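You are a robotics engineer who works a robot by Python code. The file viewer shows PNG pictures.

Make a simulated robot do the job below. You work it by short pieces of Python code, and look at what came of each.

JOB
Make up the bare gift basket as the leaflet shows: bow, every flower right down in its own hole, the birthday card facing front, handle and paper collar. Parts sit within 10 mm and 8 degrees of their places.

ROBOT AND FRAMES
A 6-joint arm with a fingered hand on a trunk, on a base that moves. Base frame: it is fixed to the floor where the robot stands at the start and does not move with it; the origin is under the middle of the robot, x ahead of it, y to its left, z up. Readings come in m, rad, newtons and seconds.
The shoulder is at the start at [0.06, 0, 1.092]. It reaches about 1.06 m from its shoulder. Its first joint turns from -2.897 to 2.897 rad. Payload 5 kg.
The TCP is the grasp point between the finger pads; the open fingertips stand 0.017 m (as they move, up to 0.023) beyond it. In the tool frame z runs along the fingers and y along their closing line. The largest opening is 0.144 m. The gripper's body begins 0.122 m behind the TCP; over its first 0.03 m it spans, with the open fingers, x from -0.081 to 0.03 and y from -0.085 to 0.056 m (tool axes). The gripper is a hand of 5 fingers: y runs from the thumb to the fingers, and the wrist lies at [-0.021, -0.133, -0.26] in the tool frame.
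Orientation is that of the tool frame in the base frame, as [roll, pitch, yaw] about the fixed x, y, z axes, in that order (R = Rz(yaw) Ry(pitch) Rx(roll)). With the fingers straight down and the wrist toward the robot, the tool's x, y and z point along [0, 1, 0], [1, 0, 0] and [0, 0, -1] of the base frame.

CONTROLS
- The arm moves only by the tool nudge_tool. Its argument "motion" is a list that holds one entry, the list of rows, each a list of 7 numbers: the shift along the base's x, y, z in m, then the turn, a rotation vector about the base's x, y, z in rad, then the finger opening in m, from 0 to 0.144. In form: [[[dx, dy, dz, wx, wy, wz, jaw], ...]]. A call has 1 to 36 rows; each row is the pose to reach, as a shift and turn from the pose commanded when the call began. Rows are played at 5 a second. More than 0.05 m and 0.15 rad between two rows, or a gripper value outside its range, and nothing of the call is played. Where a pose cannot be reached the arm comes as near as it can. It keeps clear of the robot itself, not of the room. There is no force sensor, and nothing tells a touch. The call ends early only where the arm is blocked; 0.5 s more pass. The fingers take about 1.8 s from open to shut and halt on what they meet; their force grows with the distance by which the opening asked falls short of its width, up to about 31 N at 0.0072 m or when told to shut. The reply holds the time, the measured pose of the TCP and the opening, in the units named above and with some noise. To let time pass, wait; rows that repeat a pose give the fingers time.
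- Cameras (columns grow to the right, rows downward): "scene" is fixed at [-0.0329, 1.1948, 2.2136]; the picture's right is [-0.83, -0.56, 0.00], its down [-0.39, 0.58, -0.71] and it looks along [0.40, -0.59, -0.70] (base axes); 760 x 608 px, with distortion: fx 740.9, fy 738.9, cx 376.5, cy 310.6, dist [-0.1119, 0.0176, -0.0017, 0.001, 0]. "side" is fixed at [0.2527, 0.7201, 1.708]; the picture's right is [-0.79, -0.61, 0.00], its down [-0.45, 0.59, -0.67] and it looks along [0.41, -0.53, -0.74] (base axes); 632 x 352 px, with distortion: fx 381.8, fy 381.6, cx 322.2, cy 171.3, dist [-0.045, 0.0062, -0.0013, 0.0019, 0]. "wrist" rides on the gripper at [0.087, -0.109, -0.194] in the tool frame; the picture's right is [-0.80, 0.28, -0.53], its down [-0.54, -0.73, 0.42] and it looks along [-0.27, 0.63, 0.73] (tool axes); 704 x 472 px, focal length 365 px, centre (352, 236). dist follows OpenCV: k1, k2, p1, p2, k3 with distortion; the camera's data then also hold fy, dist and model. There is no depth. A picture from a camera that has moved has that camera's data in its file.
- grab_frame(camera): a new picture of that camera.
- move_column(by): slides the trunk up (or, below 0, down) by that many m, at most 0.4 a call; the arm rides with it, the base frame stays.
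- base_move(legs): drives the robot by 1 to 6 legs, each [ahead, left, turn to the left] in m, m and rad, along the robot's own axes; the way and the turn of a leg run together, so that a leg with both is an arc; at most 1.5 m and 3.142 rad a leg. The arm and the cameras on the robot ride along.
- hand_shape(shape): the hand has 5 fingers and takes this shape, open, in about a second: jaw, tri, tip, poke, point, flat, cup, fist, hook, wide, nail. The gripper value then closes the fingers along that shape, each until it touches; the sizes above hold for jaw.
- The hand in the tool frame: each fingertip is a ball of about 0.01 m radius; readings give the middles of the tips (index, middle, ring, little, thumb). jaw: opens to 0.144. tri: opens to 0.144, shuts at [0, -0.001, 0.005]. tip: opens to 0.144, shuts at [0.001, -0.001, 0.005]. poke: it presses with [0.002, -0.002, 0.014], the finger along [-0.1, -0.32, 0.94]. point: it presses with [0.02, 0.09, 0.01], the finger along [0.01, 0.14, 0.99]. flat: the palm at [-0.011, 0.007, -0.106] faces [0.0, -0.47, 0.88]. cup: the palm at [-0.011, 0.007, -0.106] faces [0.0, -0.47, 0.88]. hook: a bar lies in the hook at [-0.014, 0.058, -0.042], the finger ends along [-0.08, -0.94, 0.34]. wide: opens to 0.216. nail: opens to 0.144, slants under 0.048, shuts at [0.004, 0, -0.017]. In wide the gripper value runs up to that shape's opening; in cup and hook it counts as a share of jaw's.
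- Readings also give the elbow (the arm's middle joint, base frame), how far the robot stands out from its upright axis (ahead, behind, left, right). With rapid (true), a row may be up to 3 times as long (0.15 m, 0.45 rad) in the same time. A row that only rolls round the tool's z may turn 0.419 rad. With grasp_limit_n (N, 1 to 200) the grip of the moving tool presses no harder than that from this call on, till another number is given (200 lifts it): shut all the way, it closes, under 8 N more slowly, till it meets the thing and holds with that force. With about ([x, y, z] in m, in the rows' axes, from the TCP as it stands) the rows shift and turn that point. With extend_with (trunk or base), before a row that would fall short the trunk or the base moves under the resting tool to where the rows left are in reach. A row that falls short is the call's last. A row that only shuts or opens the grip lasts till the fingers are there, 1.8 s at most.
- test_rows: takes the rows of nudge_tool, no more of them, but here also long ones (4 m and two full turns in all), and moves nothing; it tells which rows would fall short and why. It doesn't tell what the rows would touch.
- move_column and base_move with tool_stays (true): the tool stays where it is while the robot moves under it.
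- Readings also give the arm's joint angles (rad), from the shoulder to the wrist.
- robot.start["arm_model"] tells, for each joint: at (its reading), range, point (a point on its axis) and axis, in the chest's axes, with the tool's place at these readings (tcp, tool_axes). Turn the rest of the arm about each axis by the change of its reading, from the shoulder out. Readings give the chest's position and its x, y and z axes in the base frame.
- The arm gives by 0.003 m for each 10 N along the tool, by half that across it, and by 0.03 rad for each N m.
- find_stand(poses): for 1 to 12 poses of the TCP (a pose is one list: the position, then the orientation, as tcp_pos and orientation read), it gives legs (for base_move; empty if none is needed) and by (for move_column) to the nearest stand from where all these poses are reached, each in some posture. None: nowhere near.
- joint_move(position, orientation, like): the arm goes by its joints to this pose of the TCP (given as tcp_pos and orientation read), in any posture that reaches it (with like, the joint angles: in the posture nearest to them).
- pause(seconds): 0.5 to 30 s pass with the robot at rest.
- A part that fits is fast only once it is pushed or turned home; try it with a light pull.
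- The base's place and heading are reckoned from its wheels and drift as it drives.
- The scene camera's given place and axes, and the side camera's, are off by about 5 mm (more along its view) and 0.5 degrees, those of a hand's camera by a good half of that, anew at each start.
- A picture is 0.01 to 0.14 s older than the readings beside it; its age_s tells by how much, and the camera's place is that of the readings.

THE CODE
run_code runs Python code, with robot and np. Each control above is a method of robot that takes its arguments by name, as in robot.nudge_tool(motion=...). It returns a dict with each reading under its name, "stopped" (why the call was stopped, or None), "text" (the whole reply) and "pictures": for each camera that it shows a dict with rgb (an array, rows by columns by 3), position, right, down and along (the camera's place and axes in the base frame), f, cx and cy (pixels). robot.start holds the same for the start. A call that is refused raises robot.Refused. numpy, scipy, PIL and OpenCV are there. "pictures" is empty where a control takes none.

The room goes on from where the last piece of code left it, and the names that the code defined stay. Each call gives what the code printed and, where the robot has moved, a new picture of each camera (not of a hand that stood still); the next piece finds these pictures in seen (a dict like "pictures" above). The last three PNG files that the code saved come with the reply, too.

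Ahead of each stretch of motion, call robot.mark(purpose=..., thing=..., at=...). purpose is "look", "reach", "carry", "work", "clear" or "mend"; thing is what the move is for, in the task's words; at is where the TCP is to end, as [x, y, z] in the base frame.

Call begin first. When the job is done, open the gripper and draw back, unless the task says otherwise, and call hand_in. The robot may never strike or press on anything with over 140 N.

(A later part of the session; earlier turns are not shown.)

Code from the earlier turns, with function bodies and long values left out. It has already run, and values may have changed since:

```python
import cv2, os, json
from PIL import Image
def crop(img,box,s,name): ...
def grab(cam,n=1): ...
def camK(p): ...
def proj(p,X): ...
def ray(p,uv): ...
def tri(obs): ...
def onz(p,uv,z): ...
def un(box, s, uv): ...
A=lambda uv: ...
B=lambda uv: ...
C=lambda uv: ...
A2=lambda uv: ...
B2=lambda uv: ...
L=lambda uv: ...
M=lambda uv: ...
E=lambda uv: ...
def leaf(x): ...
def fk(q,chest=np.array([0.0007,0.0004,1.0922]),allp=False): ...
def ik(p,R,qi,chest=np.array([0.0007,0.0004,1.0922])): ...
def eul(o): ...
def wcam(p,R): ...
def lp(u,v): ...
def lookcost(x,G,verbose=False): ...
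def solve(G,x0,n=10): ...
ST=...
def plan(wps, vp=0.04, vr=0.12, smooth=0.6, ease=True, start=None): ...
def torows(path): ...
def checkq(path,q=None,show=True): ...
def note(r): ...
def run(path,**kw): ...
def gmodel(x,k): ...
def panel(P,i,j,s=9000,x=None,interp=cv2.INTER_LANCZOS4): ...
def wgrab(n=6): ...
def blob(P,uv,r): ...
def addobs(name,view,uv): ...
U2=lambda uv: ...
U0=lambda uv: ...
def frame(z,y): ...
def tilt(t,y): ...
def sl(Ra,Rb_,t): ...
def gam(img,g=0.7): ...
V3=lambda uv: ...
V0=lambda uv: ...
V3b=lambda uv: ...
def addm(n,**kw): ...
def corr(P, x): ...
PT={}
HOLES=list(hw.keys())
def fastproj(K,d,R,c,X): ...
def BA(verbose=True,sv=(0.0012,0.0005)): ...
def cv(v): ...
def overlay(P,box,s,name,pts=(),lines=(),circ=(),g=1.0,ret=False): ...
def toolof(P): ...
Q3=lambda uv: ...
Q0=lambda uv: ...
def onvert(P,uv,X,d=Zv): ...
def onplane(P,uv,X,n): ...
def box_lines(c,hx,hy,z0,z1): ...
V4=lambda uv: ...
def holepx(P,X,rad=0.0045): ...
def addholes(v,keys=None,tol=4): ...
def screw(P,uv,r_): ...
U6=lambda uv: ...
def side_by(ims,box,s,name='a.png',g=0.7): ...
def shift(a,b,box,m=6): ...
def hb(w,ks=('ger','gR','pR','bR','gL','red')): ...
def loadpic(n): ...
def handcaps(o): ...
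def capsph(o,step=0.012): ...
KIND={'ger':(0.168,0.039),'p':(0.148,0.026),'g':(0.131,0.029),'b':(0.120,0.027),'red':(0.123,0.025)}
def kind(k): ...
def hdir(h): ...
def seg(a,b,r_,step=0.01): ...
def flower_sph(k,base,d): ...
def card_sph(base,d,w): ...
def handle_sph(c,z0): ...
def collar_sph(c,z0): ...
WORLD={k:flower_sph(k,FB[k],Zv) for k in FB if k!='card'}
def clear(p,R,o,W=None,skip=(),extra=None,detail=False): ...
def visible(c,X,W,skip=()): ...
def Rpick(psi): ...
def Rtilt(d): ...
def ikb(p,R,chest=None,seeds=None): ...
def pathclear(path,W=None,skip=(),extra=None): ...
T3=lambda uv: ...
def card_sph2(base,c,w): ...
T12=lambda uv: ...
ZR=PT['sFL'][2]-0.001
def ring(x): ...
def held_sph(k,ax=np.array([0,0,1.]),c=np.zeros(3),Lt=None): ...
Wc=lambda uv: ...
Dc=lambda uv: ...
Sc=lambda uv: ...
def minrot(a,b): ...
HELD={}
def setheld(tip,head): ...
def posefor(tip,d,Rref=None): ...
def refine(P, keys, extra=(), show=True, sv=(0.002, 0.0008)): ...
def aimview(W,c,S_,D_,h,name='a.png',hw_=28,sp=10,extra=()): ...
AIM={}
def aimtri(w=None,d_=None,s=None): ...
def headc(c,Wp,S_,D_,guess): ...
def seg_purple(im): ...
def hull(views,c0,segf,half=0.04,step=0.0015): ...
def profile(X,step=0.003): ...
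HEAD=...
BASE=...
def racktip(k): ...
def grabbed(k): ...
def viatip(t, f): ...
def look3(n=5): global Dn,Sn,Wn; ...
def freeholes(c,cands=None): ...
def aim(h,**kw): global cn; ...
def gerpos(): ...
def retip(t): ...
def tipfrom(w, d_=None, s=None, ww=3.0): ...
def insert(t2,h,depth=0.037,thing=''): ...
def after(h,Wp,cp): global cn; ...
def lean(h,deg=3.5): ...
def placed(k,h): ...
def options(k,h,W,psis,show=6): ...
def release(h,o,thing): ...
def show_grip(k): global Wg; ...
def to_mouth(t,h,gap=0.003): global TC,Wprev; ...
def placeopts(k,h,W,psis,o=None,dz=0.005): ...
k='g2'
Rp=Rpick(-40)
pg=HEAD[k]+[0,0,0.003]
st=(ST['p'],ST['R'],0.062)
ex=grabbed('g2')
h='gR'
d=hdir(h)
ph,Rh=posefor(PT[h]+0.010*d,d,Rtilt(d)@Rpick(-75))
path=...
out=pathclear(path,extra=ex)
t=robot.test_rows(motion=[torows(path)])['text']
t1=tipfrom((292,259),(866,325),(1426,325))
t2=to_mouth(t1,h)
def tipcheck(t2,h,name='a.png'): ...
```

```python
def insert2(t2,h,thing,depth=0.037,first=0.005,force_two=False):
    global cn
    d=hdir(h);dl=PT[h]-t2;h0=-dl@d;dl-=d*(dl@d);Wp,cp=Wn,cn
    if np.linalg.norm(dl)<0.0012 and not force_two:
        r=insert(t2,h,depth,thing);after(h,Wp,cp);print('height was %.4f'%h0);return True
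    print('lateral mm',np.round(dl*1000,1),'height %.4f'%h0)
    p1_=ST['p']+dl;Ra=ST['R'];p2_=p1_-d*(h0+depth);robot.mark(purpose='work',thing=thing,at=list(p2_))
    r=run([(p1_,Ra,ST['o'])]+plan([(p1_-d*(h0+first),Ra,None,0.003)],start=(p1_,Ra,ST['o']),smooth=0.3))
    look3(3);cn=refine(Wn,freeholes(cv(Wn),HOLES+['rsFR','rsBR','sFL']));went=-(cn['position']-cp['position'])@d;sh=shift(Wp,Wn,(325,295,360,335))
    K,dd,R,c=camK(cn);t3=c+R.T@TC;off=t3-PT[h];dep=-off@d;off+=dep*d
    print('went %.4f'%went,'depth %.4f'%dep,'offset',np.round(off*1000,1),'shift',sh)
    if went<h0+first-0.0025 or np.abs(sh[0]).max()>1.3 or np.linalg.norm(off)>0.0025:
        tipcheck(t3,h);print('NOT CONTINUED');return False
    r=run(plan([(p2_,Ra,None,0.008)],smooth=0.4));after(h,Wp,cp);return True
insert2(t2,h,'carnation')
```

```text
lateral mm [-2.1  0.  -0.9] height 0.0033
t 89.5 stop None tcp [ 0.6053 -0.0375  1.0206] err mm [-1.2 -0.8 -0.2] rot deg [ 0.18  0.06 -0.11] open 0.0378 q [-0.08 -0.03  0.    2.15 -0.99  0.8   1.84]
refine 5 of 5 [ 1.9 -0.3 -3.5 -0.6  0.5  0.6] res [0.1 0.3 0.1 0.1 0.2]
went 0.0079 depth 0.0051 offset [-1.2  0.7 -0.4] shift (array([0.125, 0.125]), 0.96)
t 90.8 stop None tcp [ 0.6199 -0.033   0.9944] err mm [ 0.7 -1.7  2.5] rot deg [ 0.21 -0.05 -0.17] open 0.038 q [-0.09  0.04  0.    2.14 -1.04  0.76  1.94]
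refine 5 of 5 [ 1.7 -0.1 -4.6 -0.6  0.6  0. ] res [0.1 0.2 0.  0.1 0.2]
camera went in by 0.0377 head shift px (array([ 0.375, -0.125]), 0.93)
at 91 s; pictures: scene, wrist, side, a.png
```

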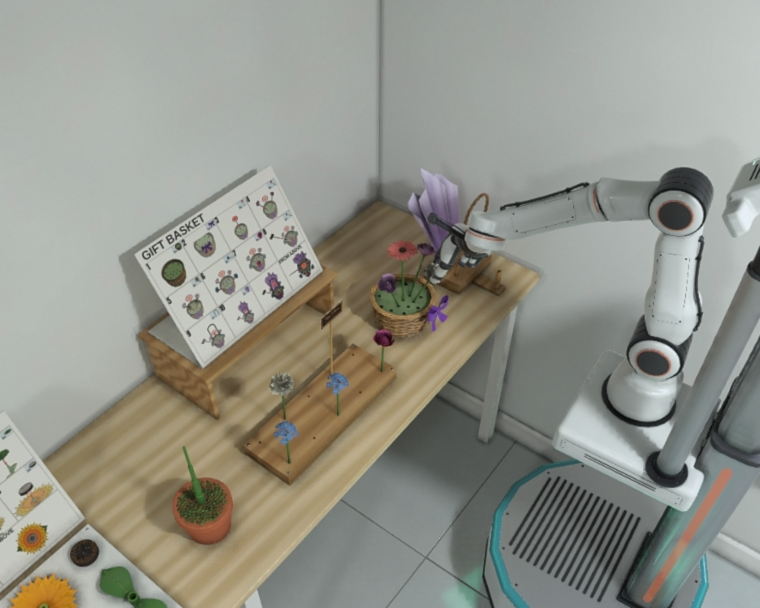

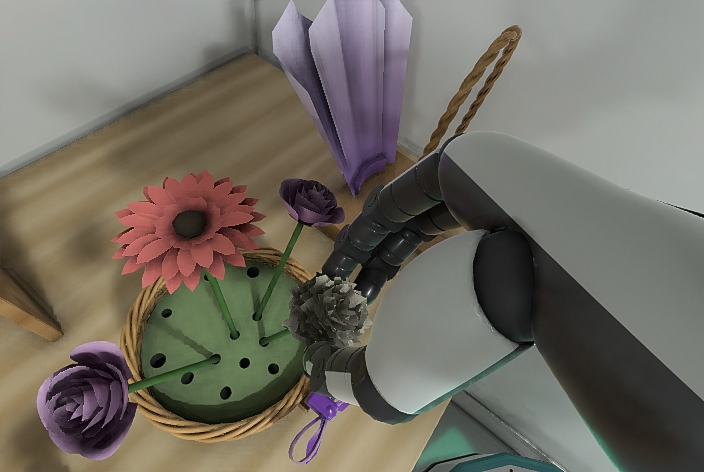

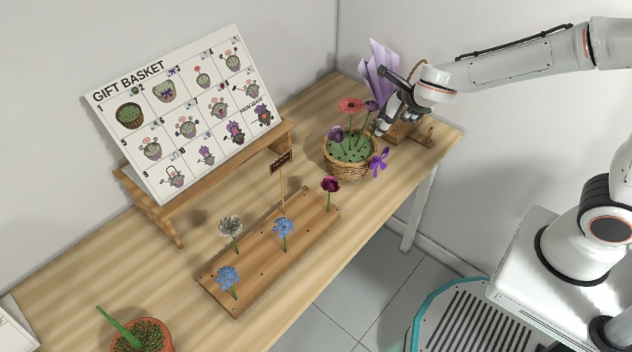

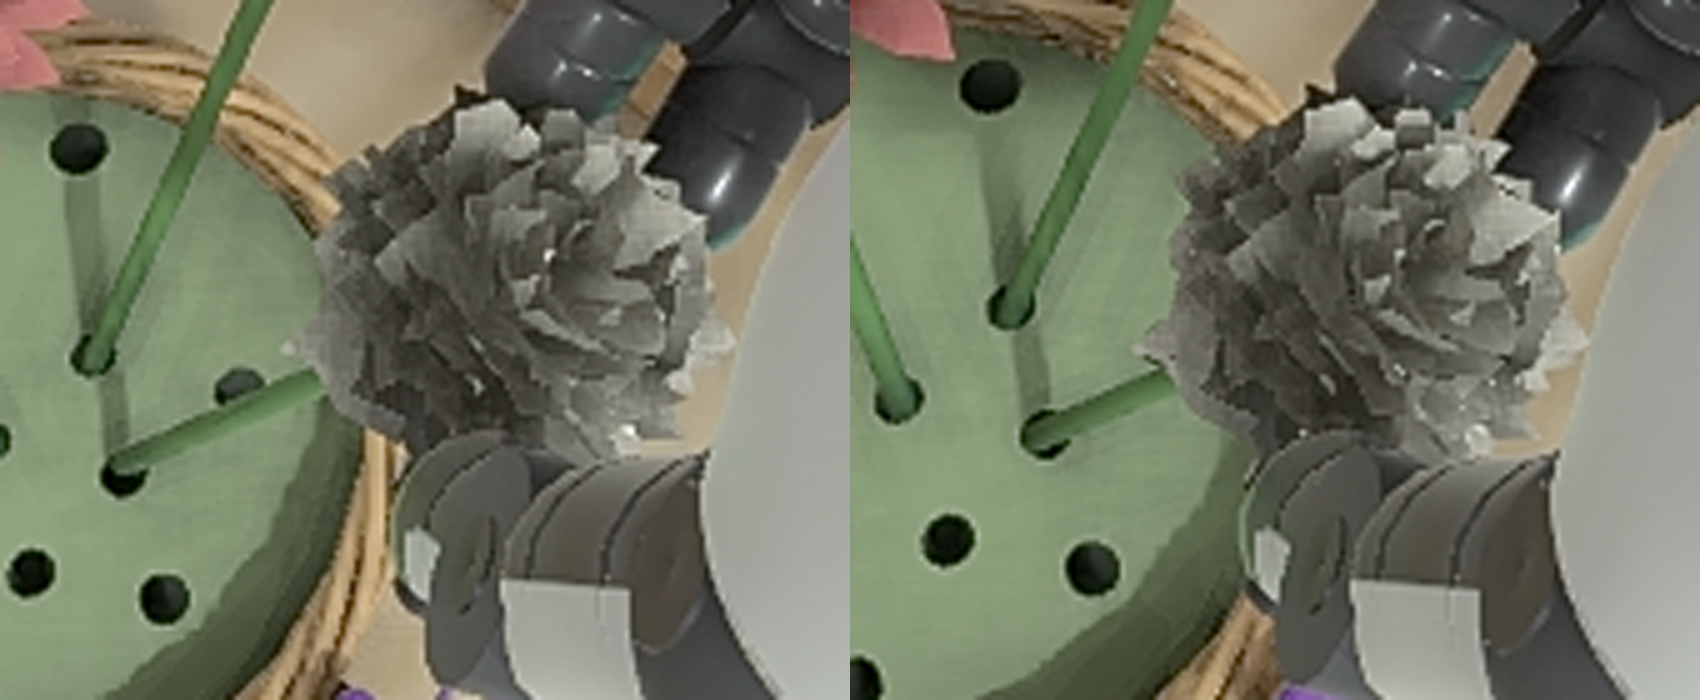

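```python
placed('g2','gR')
k='g1';Rp=Rpick(-28);pg=HEAD[k]+[0,0,0.003];d=hdir('gR')
st=(ST['p'],ST['R'],0.064)
path=plan([(ST['p']+0.048*d,None,0.064,0.025),([0.585,0.08,1.065],sl(ST['R'],Rp,0.4),0.068),([0.625,0.32,1.07],sl(ST['R'],Rp,0.9),0.072),(pg+[-0.012,-0.003,0.062],Rp,0.072),(pg+[0,0,0.035],Rp,0.072,0.03),(pg,Rp,0.072,0.02)],smooth=0.5,start=st,vp=0.046,vr=0.13)
checkq(path);out=pathclear(path,skip=(k,'in_gR'));print([(a[0],a[2]) for a in out])
assert min(a[0] for a in out)>0.012
release('gR',0.064,'carnation')
robot.mark(purpose='reach',thing='carnation',at=list(pg))
r=run(path+[(pg,Rp,0.012)],grasp_limit_n=8);show_grip(k)
```

```text
n 18 maxerr 0.0000 maxstep 0.25 min|q5| 0.76 end [-0.75  1.01  0.    0.7  -1.07  1.49  0.95]
min clearance (0.01, 'middle', 'card') row 11 of 18
[(0.013, 'in_pR'), (0.022, 'in_pR'), (0.04, 'in_pR'), (0.035, 'in_ger'), (0.044, 'in_ger'), (0.056, 'in_pL'), (0.055, 'in_pL'), (0.071, 'in_pL'), (0.049, 'card'), (0.03, 'card'), (0.019, 'card'), (0.01, 'card'), (0.024, 'card'), (0.042, 'card'), (0.051, 'card'), (0.051, 'b1'), (0.045, 'b1'), (0.043, 'b1')]
Traceback (most recent call last):
  File "code68", line 7, in <module>
    assert min(a[0] for a in out)>0.012
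           ^^^^^^^^^^^^^^^^^^^^^^^^^^^^
AssertionError
at 91 s; pictures: none, as the robot has not moved
```

```python
path=plan([(ST['p']+0.048*d,None,0.064,0.025),([0.58,0.08,1.065],sl(ST['R'],Rp,0.4),0.066),([0.61,0.35,1.07],sl(ST['R'],Rp,0.9),0.07),(pg+[-0.012,-0.003,0.062],Rp,0.072),(pg+[0,0,0.035],Rp,0.072,0.03),(pg,Rp,0.072,0.02)],smooth=0.5,start=st,vp=0.046,vr=0.13)
checkq(path);out=pathclear(path,skip=(k,'in_gR'));print([(a[0],a[2]) for a in out])
assert min(a[0] for a in out)>0.012
release('gR',0.064,'carnation')
robot.mark(purpose='reach',thing='carnation',at=list(pg))
r=run(path+[(pg,Rp,0.012)],grasp_limit_n=8);show_grip(k)
```

```text
n 18 maxerr 0.0000 maxstep 0.25 min|q5| 0.76 end [-0.75  1.01  0.    0.7  -1.07  1.49  0.95]
min clearance (0.013, 'index', 'in_pR') row 0 of 18
[(0.013, 'in_pR'), (0.023, 'in_pR'), (0.042, 'in_pR'), (0.038, 'in_ger'), (0.05, 'in_ger'), (0.06, 'in_pL'), (0.063, 'in_pL'), (0.079, 'red'), (0.057, 'card'), (0.046, 'card'), (0.041, 'card'), (0.033, 'card'), (0.032, 'card'), (0.046, 'card'), (0.051, 'card'), (0.051, 'b1'), (0.045, 'b1'), (0.043, 'b1')]
t 92.5 stop None tcp [ 0.6204 -0.0324  0.9927] err mm [ 1.2 -1.1  0.8] rot deg [ 0.18  0.06 -0.11] open 0.0632 q [-0.09  0.05  0.    2.14 -1.04  0.76  1.95]
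t 98.8 stop None tcp [0.7289 0.4543 0.9692] err mm [ 3.9 -0.4  0.2] rot deg [-0.06  0.26  0.05] open 0.0283 q [-0.74  1.01  0.    0.69 -1.07  1.5   0.94]
[[0.0121, 0.0216, 0.0057], [-0.0132, 0.0205, 0.0055], [-0.035, -0.0074, -0.0922], [-0.0524, -0.008, -0.0998], [0.001, -0.0241, 0.0027]]
at 99 s; pictures: scene, wrist, side, a.png
```

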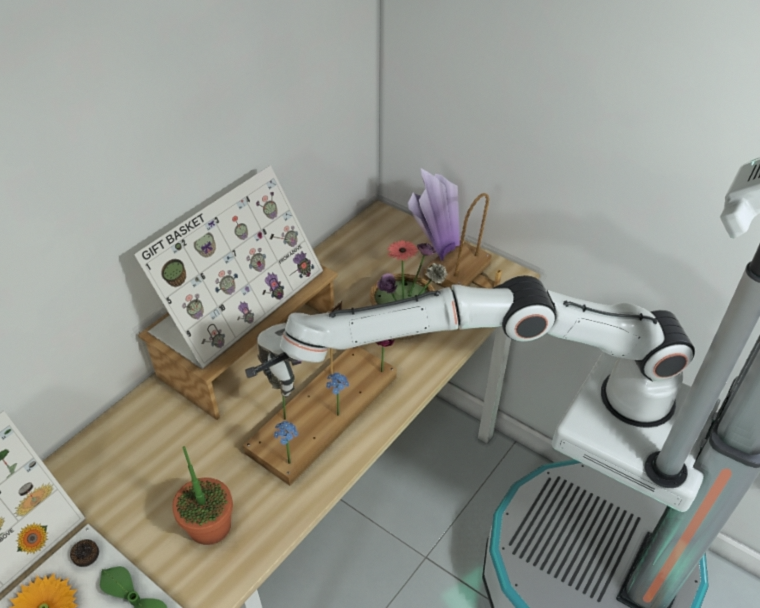

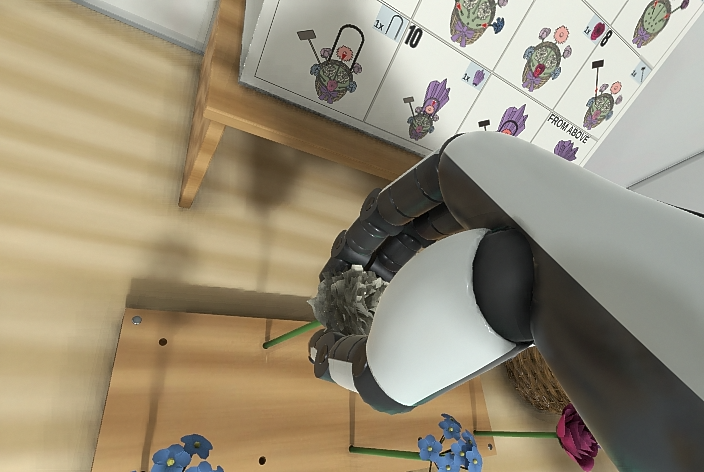

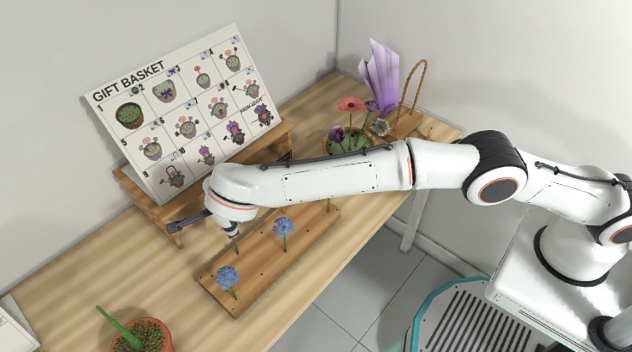

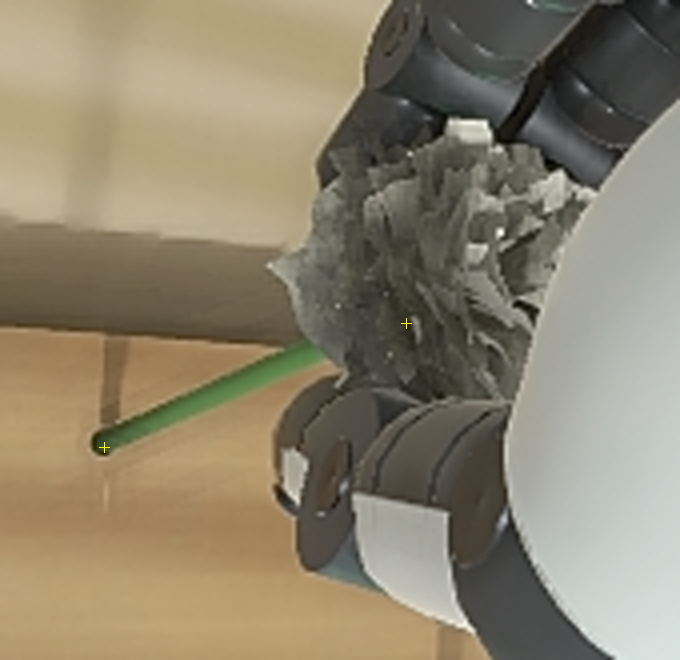

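```python
W21=wgrab(4);c=cv(W21)
print('creep since last frame',shift(Wg,W21,(325,285,360,325)))
def seg_grey(im):
    im=im.astype(float);return (np.abs(im[:,:,0]-im[:,:,1])<9)&(im[:,:,1]-im[:,:,2]>3)&(im[:,:,1]-im[:,:,2]<22)
ims=[]
for dz in(0.012,0.02):
    X=np.array([0.729,0.4545,0.966+dz]);ims.append(overlay(c,(280,245,410,370),5,'',circ=[(X,0.026)],pts=[X],g=0.7,ret=True))
Image.fromarray(np.hstack(ims)).save('a.png')
for dz in(0.003,-0.010,-0.016):
    print(dz,[(psi,clear(PT['gL']+hdir('gL')*(0.128+dz),Rtilt(hdir('gL'))@Rpick(psi),0.058,skip=('g1',))) for psi in(-45,-35,-25,0)])
```

```text
creep since last frame (array([0., 0.]), 1.0)
0.003 [(-45, (0.011, 'middle', 'in_gR')), (-35, (0.013, 'index', 'in_ger')), (-25, (0.011, 'middle', 'in_ger')), (0, (0.012, 'middle', 'in_ger'))]
-0.01 [(-45, (0.009, 'index', 'in_ger')), (-35, (0.01, 'index2', 'in_ger')), (-25, (0.008, 'middle2', 'in_ger')), (0, (0.009, 'middle', 'in_ger'))]
-0.016 [(-45, (0.006, 'index2', 'in_ger')), (-35, (0.007, 'index2', 'in_ger')), (-25, (0.004, 'middle2', 'in_ger')), (0, (0.006, 'middle2', 'in_ger'))]
at 99 s; pictures: a.png
```

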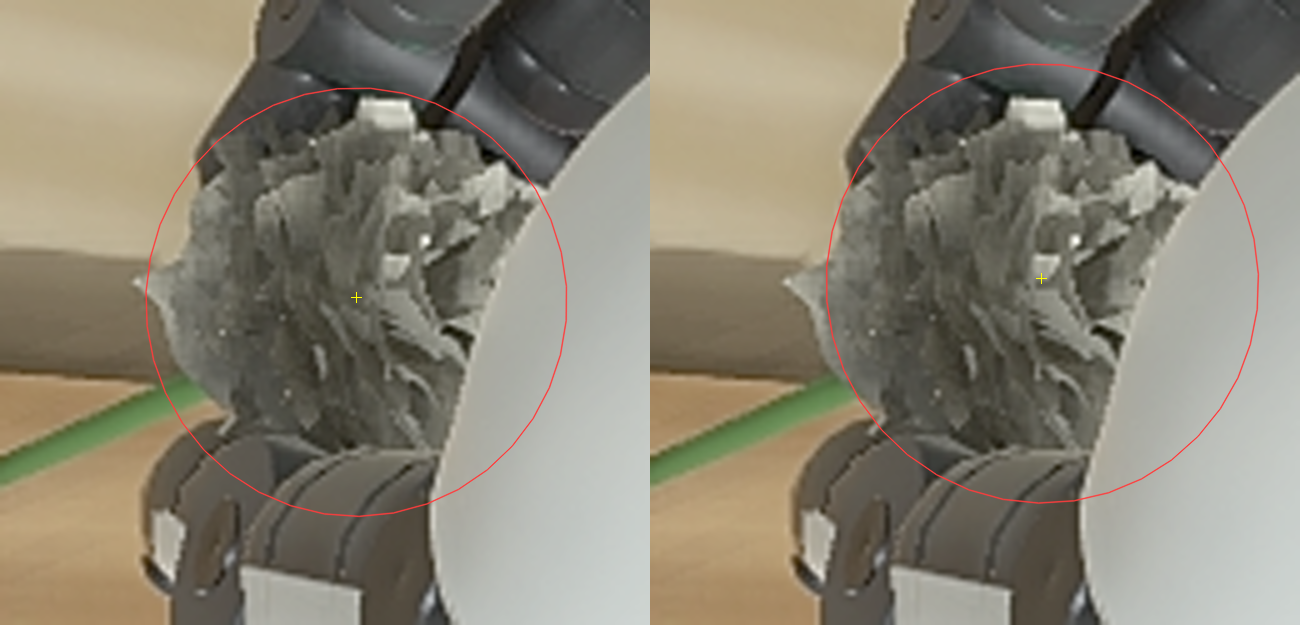

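```python
WORLD.pop('g1');hd=ST['p']+[0,0,0.010];b=np.array([*BASE['g1'],ZR-0.005])-[0.003,0,0];a=(hd-b)/np.linalg.norm(hd-b);setheld(hd-a*0.1628,hd)
ex=np.array(seg(HELD['head'],HELD['tip'],0.003)+[[*HELD['head'],0.028]]);h='gL';d=hdir(h)
ph,Rh=posefor(PT[h]+0.013*d,d,Rtilt(d)@Rpick(-35))
path=plan([(ST['p']+[-0.002,0,0.03],None,None,0.016),viatip([0.68,0.45,0.90],0.0),viatip([0.59,0.42,0.93],0.1),viatip([0.572,0.22,0.945],0.5),viatip([0.62,0.06,0.955],0.9),(ph+0.045*d,Rh,None),(ph,Rh,None,0.018)],smooth=0.5,vp=0.045)
Q=checkq(path);out=pathclear(path,extra=ex);print([(a[0],a[2]) for a in out])
```

```text
in hand: tip [0.001  0.0031 0.1528] head [ 0.    0.   -0.01] len 0.1628
n 19 maxerr 0.0000 maxstep 0.18 min|q5| 0.97 end [-0.41  0.01  0.    2.28 -1.75  0.97  1.89]
min clearance (0.02, 'held', 'b2') row 6 of 19
[(0.05, 'card'), (0.051, 'card'), (0.053, 'card'), (0.062, 'b2'), (0.038, 'b2'), (0.025, 'b2'), (0.02, 'b2'), (0.022, 'b2'), (0.051, 'b2'), (0.058, 'red'), (0.029, 'red'), (0.021, 'red'), (0.049, 'red'), (0.047, 'bow'), (0.033, 'bow'), (0.03, 'rim'), (0.029, 'rim'), (0.026, 'in_gR'), (0.023, 'in_gR')]
at 99 s; pictures: none, as the robot has not moved
```

```python
t=robot.test_rows(motion=[torows(path)])['text'];assert t.startswith('every row')
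robot.mark(purpose='carry',thing='carnation',at=list(posefor(PT[h]-0.035*d,d,Rh)[0]))
r=run(path);print(r['fingertips']);look3();aim(h);print(shift(W21,Wn,(325,285,360,325)))
```

```text
t 103.0 stop None tcp [0.6101 0.0481 1.025 ] err mm [-1.1 -0.9 -0.6] rot deg [ 0.17  0.19 -0.  ] open 0.0192 q [-0.42  0.01  0.    2.27 -1.75  0.97  1.88]
[[0.012, 0.0177, 0.0049], [-0.0133, 0.0149, 0.005], [-0.0367, -0.0065, -0.0933], [-0.0529, -0.0079, -0.0991], [-0.0003, -0.0189, 0.0031]]
['hL', 'cR', 'hR', 'card', 'red']
refine 5 of 5 [ 1.1 -0.2 -2.6 -0.1 -0.4  0.7] res [0.3 0.5 1.5 0.2 0.1]
(array([6. , 0.5]), 0.24)
at 103 s; pictures: scene, wrist, side, a.png
```

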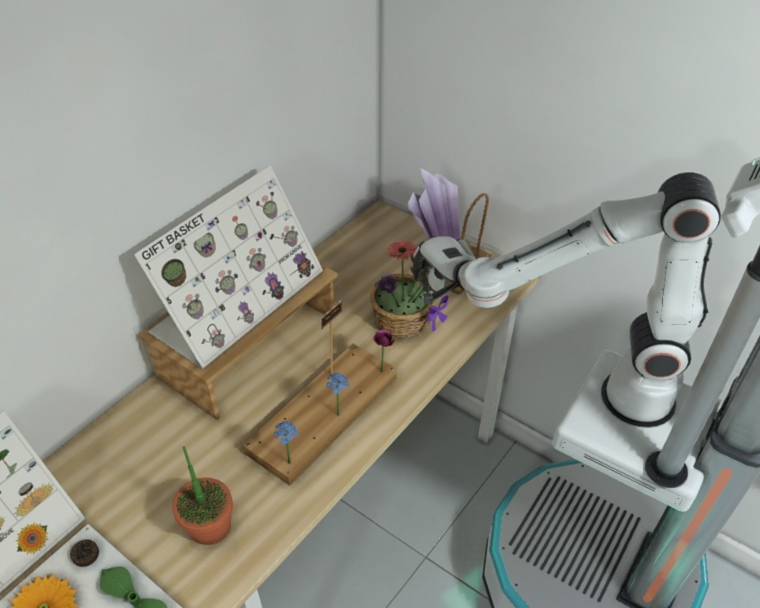

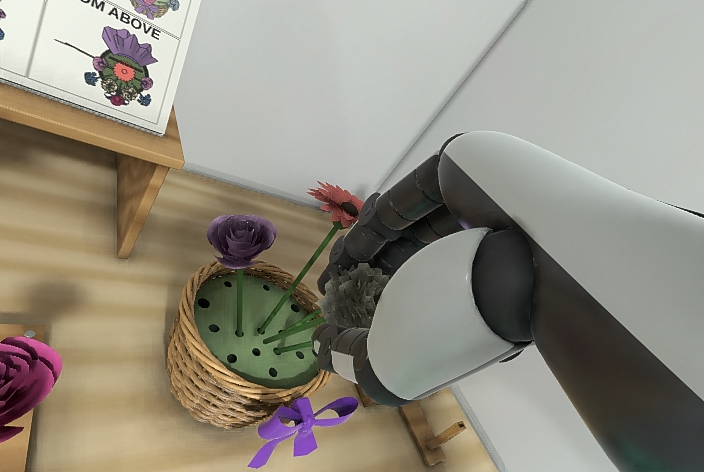

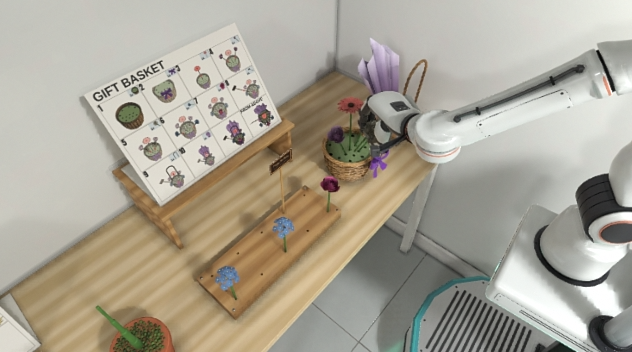

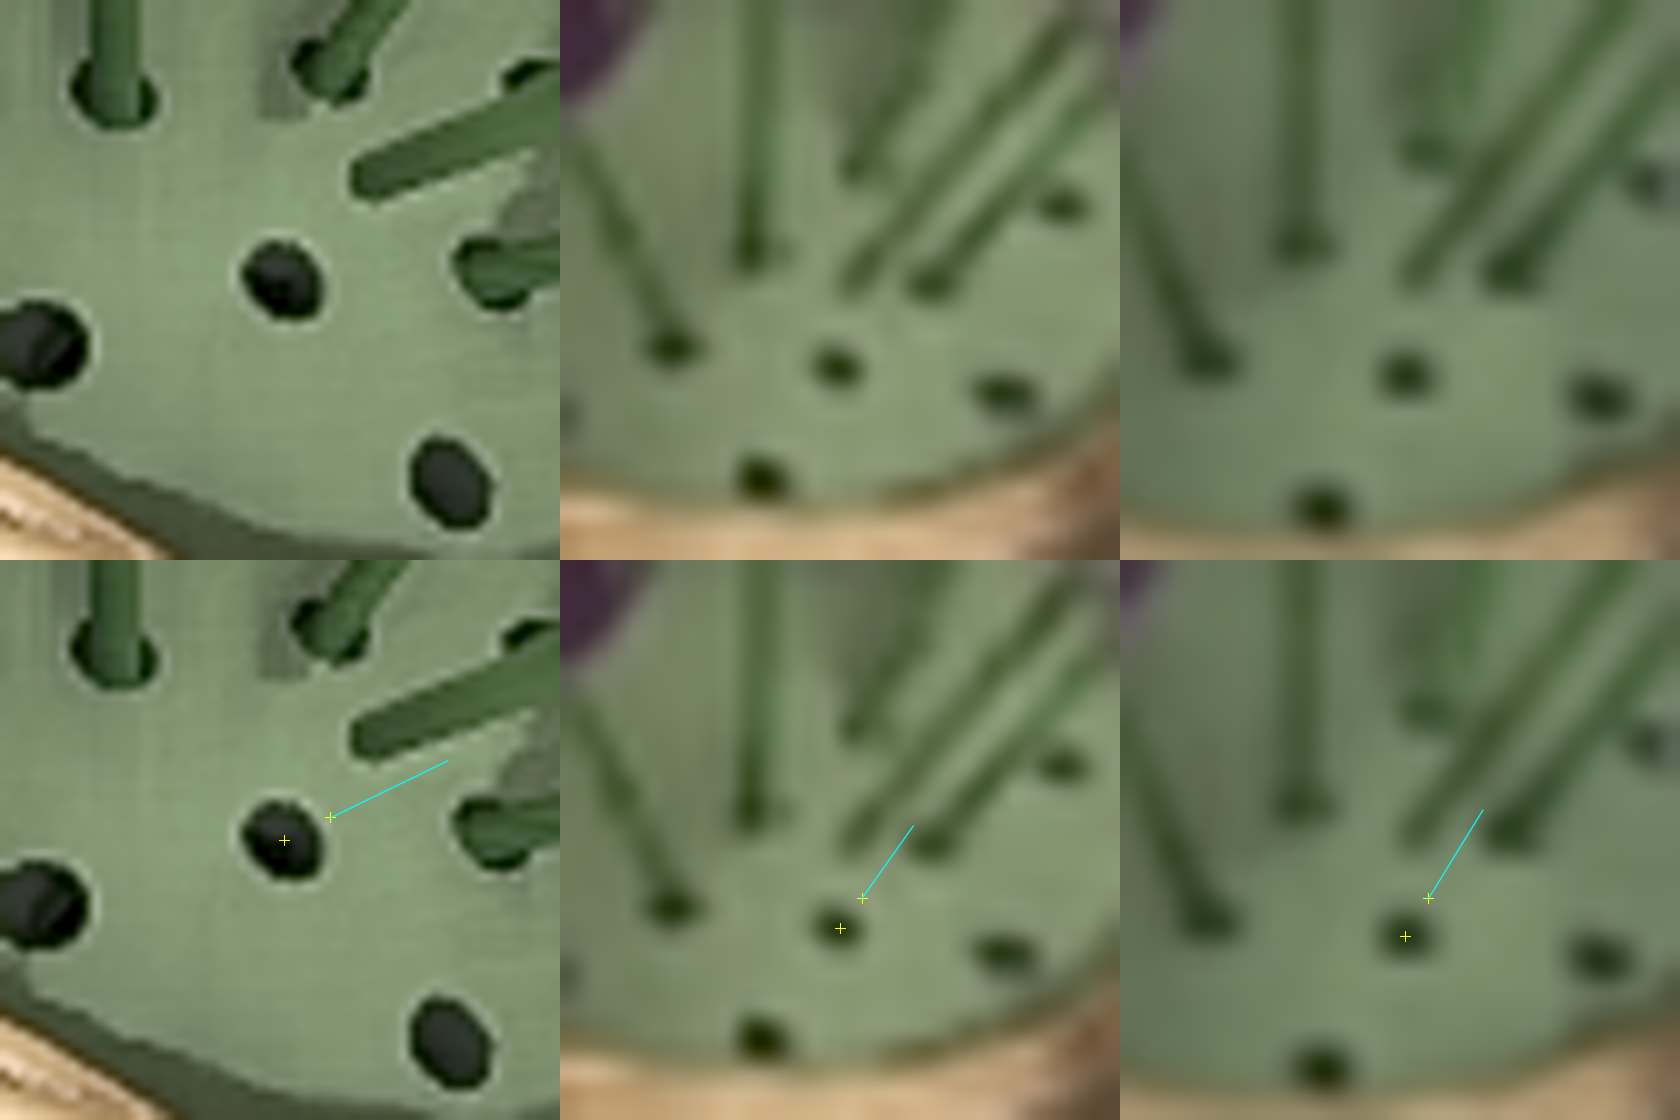

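```python
def aimobs(w,d_,s):
    o=[]
    for key,uv,off in(('W',w,0),('D',d_,560),('S',s,1120)):
        if uv is not None:box,sc,P=AIM[key];o.append((P,np.array(un(box,sc,(uv[0]-off,uv[1])))))
    return o
def linedir(o1,o2):
    N=[]
    for (P,a),(P_,b) in zip(o1,o2):
        n=np.cross(ray(P,a)[1],ray(P,b)[1]);N.append(n/np.linalg.norm(n))
    u,s,vt=np.linalg.svd(np.array(N));v=vt[-1];return v*np.sign(v[2]),s
t1,e=aimtri((372,181),(853,283),(1417,275));print(t1,e,'tool',ST['R'].T@(t1-ST['p']))
v,s=linedir(aimobs((372,181),(853,283),(1417,275)),aimobs((555,110),(1070,35),(1620,10)));print(v,s,'tool dir',ST['R'].T@v,'head tool',ST['R'].T@(t1+v*0.1628-ST['p']))
hd=t1+v*0.1628
overlay(cn,(240,225,420,385),6,'a.png',circ=[(hd,0.026)],pts=[hd],lines=[np.array([t1,hd])],g=0.55)
```

```text
[0.6712 0.0165 0.8971] [array([ 0.2, -0.4]), array([0.1, 0.1]), array([-0. ,  0.1])] tool [0.0024 0.009  0.1451]
[-0.4196  0.2373  0.8761] [1.7251 0.1552 0.0003] tool dir [-0.0092 -0.0778 -0.9969] head tool [ 0.0009 -0.0036 -0.0172]
at 103 s; pictures: a.png
```

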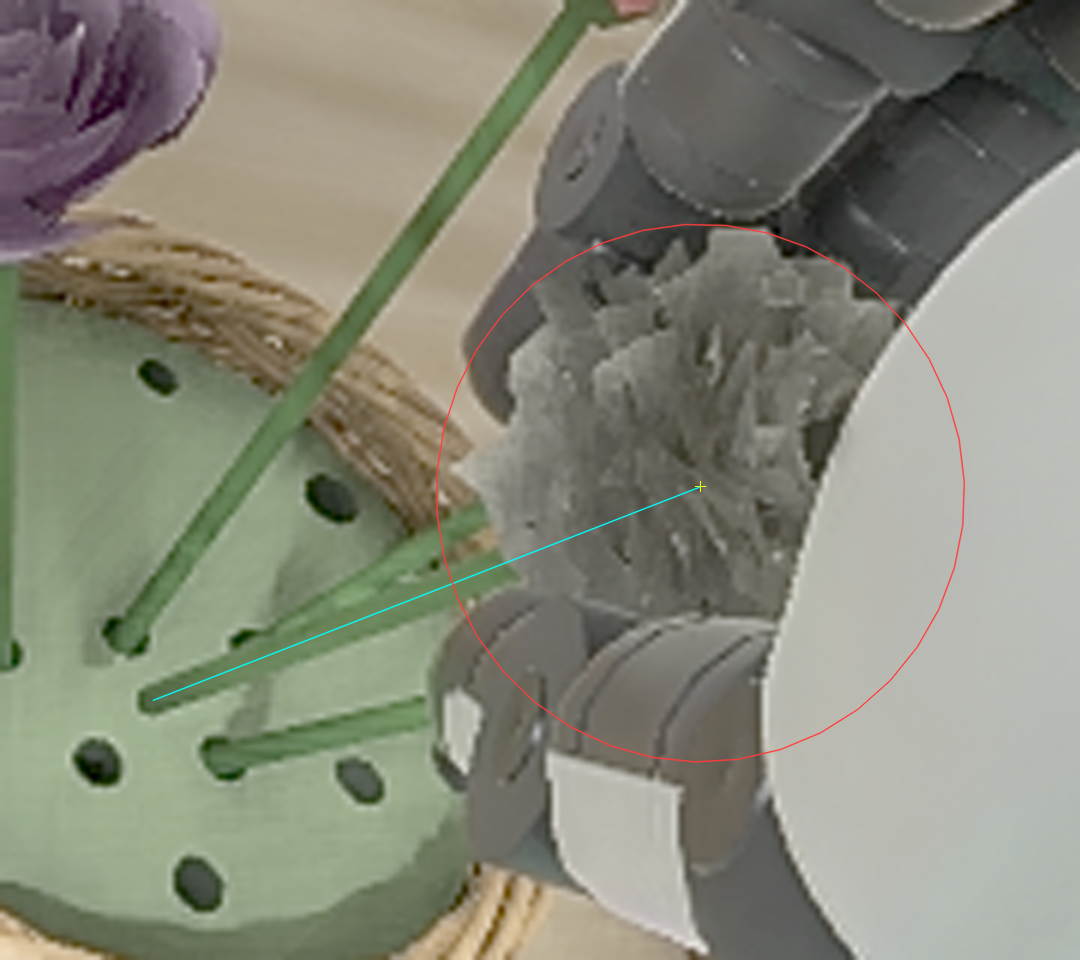

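```python
def centroid(P,X,r_,segf):
    u=proj(P,X)[0];rad=np.linalg.norm(proj(P,X+r_*P['right'])[0]-u)*1.35;m=segf(P['rgb']);ys,xs=np.nonzero(m)
    for i in range(4):
        s=np.hypot(xs-u[0],ys-u[1])<rad;u=np.array([xs[s].mean(),ys[s].mean()])
    return u
Xp=PT['pL']+lean('pL')*0.143
pl,e=tri([(P,centroid(P,Xp,0.024,seg_purple)) for P in(cn,cv(Dn),cv(Sn))]);print(pl,e,Xp,np.linalg.norm(pl-PT['pL']))
WORLD['in_pL']=seg(PT['pL'],pl,0.003)+[[*pl,0.024]]
setheld(t1,ST['p']+ST['R']@np.array([0.001,-0.002,-0.019]))
for psi in(-45,-40,-35,-30,-25):
    p_,R_=posefor(PT[h]-0.035*d,d,Rtilt(d)@Rpick(psi));print(psi,clear(p_,R_,0.02),clear(p_,R_,0.052),clear(p_+0.02*d,R_,0.052))
```

```text
[0.6947 0.0839 0.9998] [array([ 1.2, -0.7]), array([0.1, 0.2]), array([-0.2,  0.2])] [0.6921 0.0915 1.003 ] 0.13675778664247382
in hand: tip [0.0024 0.009  0.1451] head [ 0.001 -0.002 -0.019] len 0.1645
-45 (0.007, 'ring', 'in_gR') (0.003, 'index2', 'in_ger') (0.009, 'middle', 'in_gR')
-40 (0.008, 'ring', 'in_gR') (0.002, 'index2', 'in_ger') (0.012, 'index', 'in_ger')
-35 (0.009, 'ring', 'in_gR') (0.003, 'index2', 'in_ger') (0.012, 'index', 'in_ger')
-30 (0.01, 'middle2', 'in_ger') (0.002, 'middle2', 'in_ger') (0.013, 'middle', 'in_ger')
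-25 (0.008, 'middle2', 'in_ger') (0.0, 'middle2', 'in_ger') (0.011, 'middle', 'in_ger')
at 103 s; pictures: none, as the robot has not moved
```

```python
t2=to_mouth(t1,h,0.004);tipcheck(t2,h);os.remove('b.png');print(ST['last']['fingertips'])
```

```text
in hand: tip [0.0024 0.009  0.1451] head [ 0.001 -0.002 -0.019] len 0.1645
t 104.7 stop None tcp [0.6178 0.0427 1.0112] err mm [ 0.4 -1.5  0.1] rot deg [-0.25 -0.02  0.01] open 0.0193 q [-0.38  0.04  0.    2.25 -1.71  0.91  1.87]
['hL', 'cL', 'cR', 'hR', 'card', 'bL', 'red']
refine 7 of 7 [ 1.1  1.7 -3.4 -0.4 -0.3  0.8] res [0.1 0.3 2.6 0.7 0.1 0.3 0.1]
tip now vs expected mm [ 0.4 -1.7  0.4] head shift (array([0., 0.]), 0.98)
[[0.012, 0.0177, 0.0049], [-0.0133, 0.0149, 0.005], [-0.0367, -0.0065, -0.0933], [-0.0529, -0.0079, -0.0991], [-0.0003, -0.0189, 0.0031]]
at 105 s; pictures: scene, wrist, side, a.png
```

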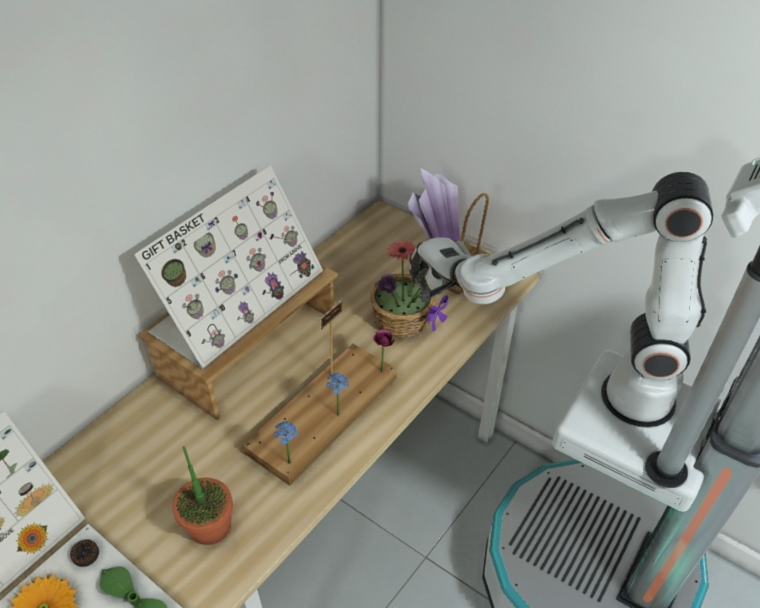

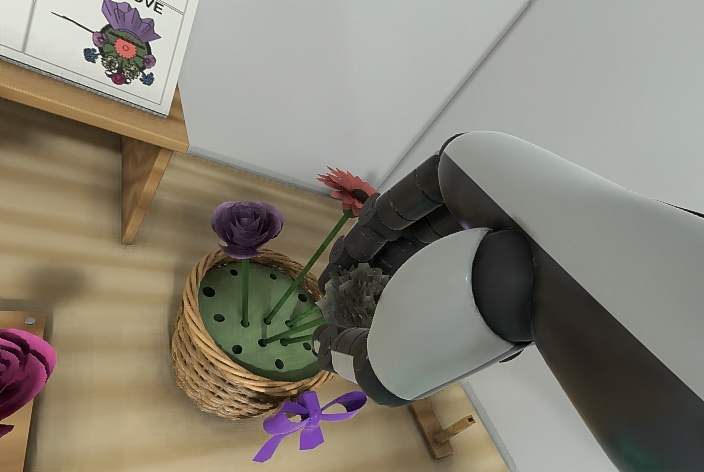

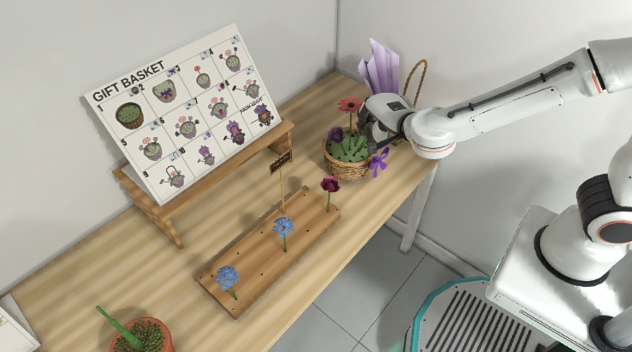

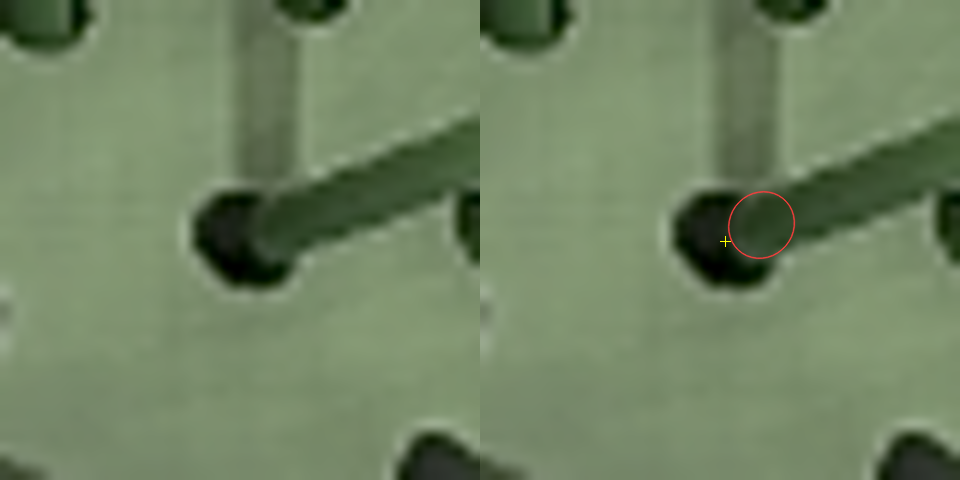

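```python
insert2(t2,h,'carnation');print(ST['last']['fingertips']);gerpos()
```

```text
lateral mm [-0.4  1.6 -0.5] height 0.0038
t 106.1 stop None tcp [0.621  0.0431 1.0024] err mm [ 0.6 -0.9 -0.2] rot deg [-0.2   0.16 -0.1 ] open 0.0193 q [-0.38  0.06  0.    2.25 -1.73  0.91  1.9 ]
refine 6 of 6 [ 1.1 -0.1 -2.  -0.2  0.   0.9] res [0.2 0.4 3.1 0.1 0.2 0.1]
went 0.0076 depth 0.0037 offset [ 0.1  0.5 -0.1] shift (array([0., 0.]), 0.98)
t 107.6 stop None tcp [0.632  0.036  0.9751] err mm [-0.4 -1.3  1.4] rot deg [-0.2   0.16 -0.1 ] open 0.0188 q [-0.35  0.14  0.    2.24 -1.81  0.88  2.  ]
refine 4 of 4 [ 2.2 -1.1 -1.7 -0.  -0.2  0.5] res [0.4 0.8 0.9 0.4]
camera went in by 0.0401 head shift px (array([ 1., -4.]), 0.78)
[[0.012, 0.0161, 0.0057], [-0.0134, 0.0147, 0.0039], [-0.0367, -0.0065, -0.0933], [-0.0529, -0.0079, -0.0991], [0.0012, -0.016, 0.0016]]
ger px offset [-1.6 -0.5]
ger px offset [-2.1 -2.1]
at 108 s; pictures: scene, wrist, side, a.png
```

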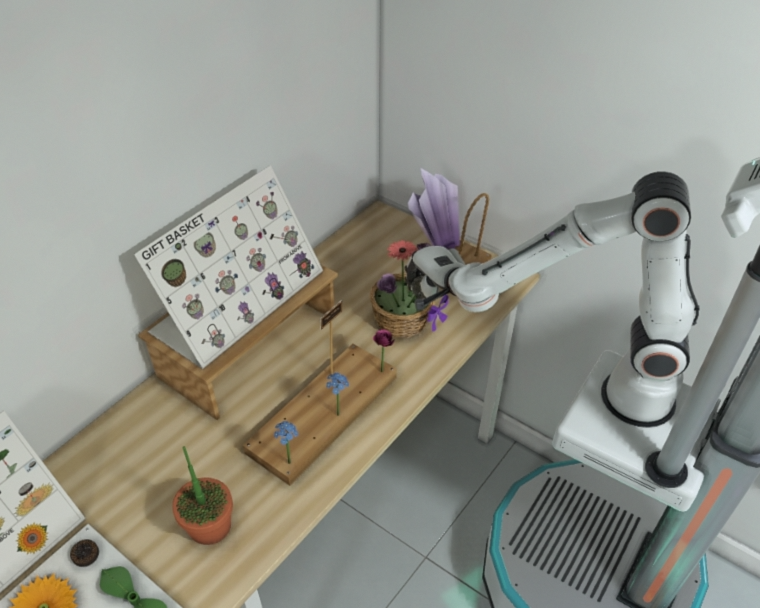

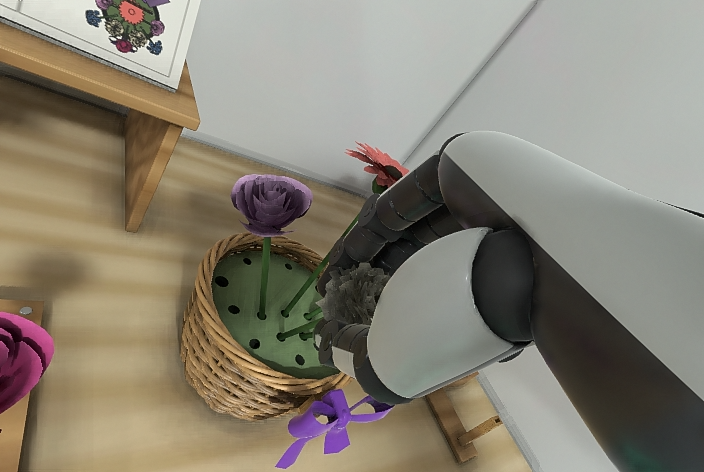

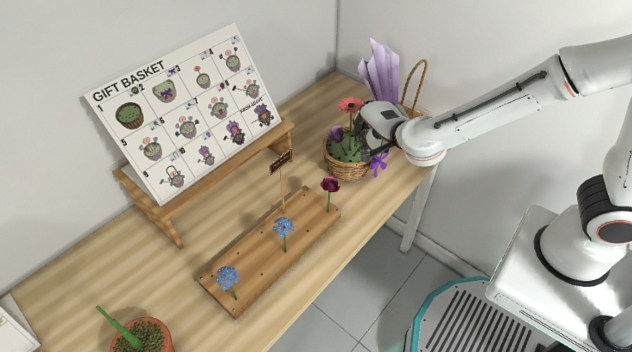

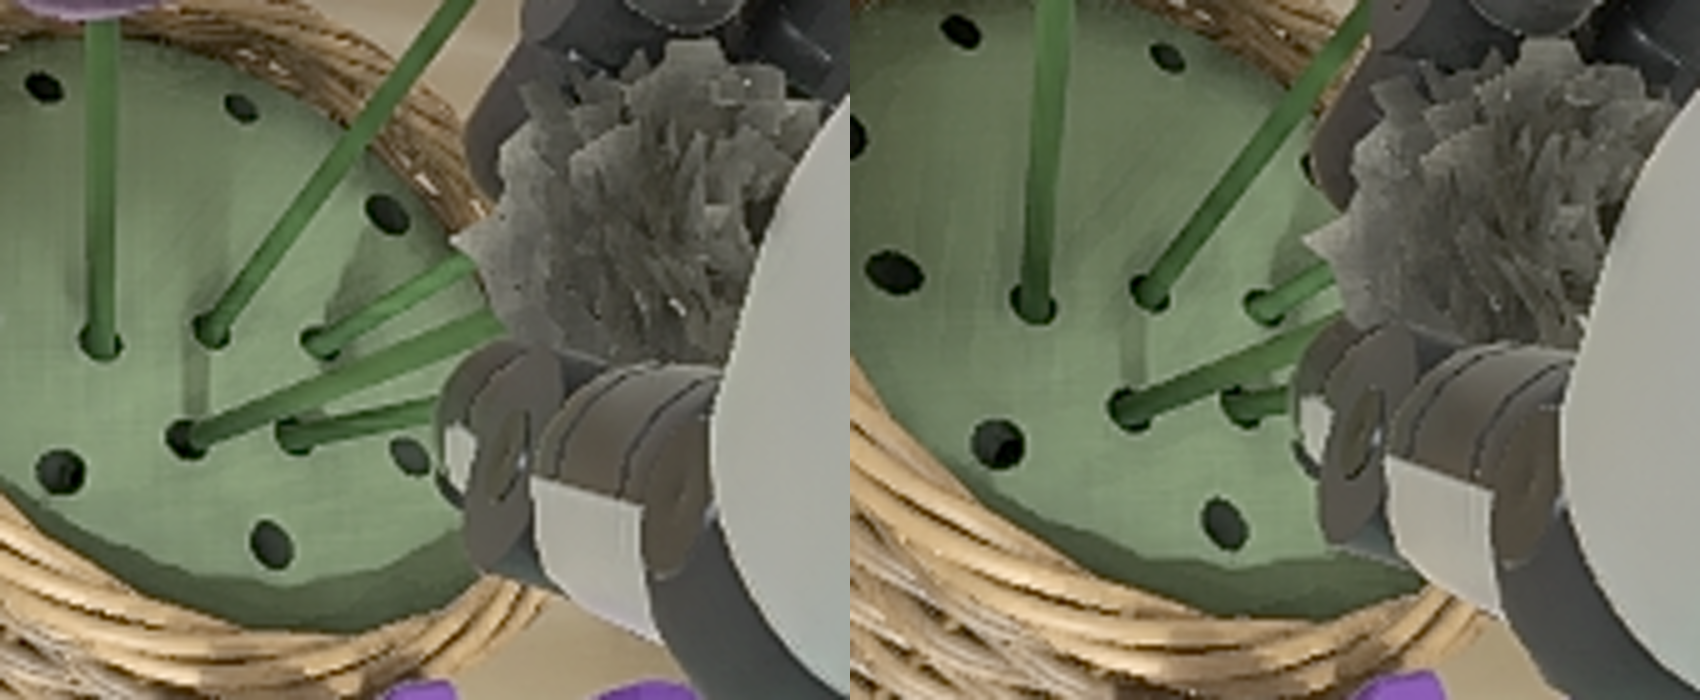

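```python
KIND['g']=(0.128,0.027)
placed('g1','gL')
WORLD['in_pR']=flower_sph('p2',PT['pR'],lean('pR',2.5))
W_=dict(WORLD)
print('bR');placeopts('b2','bR',W_,range(-150,151,15),o=0.056,dz=0.008)
print('bL');placeopts('b1','bL',W_,range(-150,151,15),o=0.056,dz=0.008)
print('red');placeopts('red','red',{**W_,'x':flower_sph('b2',PT['bR'],lean('bR')),'y':flower_sph('b2',PT['bL'],lean('bL'))},range(-180,180,15),o=0.054)
```

```text
bR

  -150 (0.007, 'thumb', 'in_pR') 0.00 [ 1.7 -0.3  1.5  1.7] (0.011, 'rim')
  -135 (0.005, 'thumb', 'in_gR') 0.00 [ 1.8 -0.3  1.3  1.7] (0.009, 'in_pR')  -120 -0.004;  -105 -0.01;  -90 -0.012;  -75 -0.009;  -60 -0.001;
  -45 (0.008, 'thumb', 'in_gR') 0.00 [ 2.4  1.9  0.4 -1.3] (-0.007, 'in_gR')
  -30 (0.011, 'index', 'in_pR') 0.00 [ 2.4  1.9  0.6 -1.8] (0.001, 'in_gR')
  -15 (0.006, 'index', 'in_pR') 0.00 [ 2.3  1.8  0.9 -2. ] (0.006, 'rim')
  0 (0.005, 'index', 'in_pR') 0.00 [ 2.3  1.6  1.1 -2.3] (0.003, 'rim')
  15 (0.007, 'middle', 'in_pR') 0.00 [ 2.2  1.4  1.3 -2.5] (-0.0, 'rim')
  30 (0.004, 'middle', 'in_pR') 0.00 [ 2.1  1.2  1.5 -2.7] (-0.003, 'rim')  45 -0.004;  60 -0.011;  75 -0.012;  90 -0.009;  105 -0.013;  120 -0.011;  135 -0.003;
  150 (0.006, 'middle', 'in_gR') 0.00 [ 1.4 -0.1  2.1  2.1] (-0.001, 'rim')
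bL

  -150 (0.005, 'index', 'in_gL') 0.00 [ 1.3 -1.4  2.2  2.7] (0.012, 'in_pL')  -135 -0.004;  -120 -0.01;  -105 -0.011;  -90 -0.009;  -75 -0.012;  -60 -0.009;  -45 -0.001;
  -30 (0.007, 'index', 'in_pL') 0.00 [ 2.1 -2.   1.5  1.8] (-0.007, 'rim')
  -15 (0.008, 'middle', 'in_pL') 0.00 [ 2.2 -2.1  1.3  1.7] (-0.004, 'rim')
  0 (0.005, 'middle', 'in_pL') 0.00 [ 2.3 -2.1  1.   1.5] (-0.005, 'rim')
  15 (0.008, 'middle', 'in_pL') 0.00 [ 2.3 -2.1  0.8  1.4] (-0.007, 'rim')
  30 (0.015, 'thumb', 'in_gL') 0.00 [ 2.3 -1.9  0.5  1.1] (-0.004, 'rim')
  45 (0.005, 'thumb', 'in_gL') 0.00 [ 2.2 -1.5  0.3  0.5] (-0.001, 'rim')  60 -0.003;  75 -0.01;  90 -0.011;  105 -0.007;
  120 (0.001, 'thumb', 'in_gL') 0.00 [ 1.6 -0.4  1.2 -2.1] (-0.007, 'in_gL')
  135 (0.005, 'little', 'red') 0.00 [ 1.5 -0.5  1.5 -2.4] (-0.005, 'in_gL')  150 -0.006;
red
  -180 -0.0;  -165 -0.009;  -150 -0.014;  -135 -0.014;  -120 -0.009;  -105 -0.0;  -90 -0.006;  -75 -0.013;  -60 -0.016;  -45 -0.012;  -30 -0.016;  -15 -0.015;  0 -0.01;  15 -0.014;  30 -0.013;  45 -0.013;  60 -0.015;  75 -0.011;  90 -0.002;  105 -0.005;  120 -0.012;  135 -0.016;  150 -0.013;  165 -0.006;
at 108 s; pictures: none, as the robot has not moved
```

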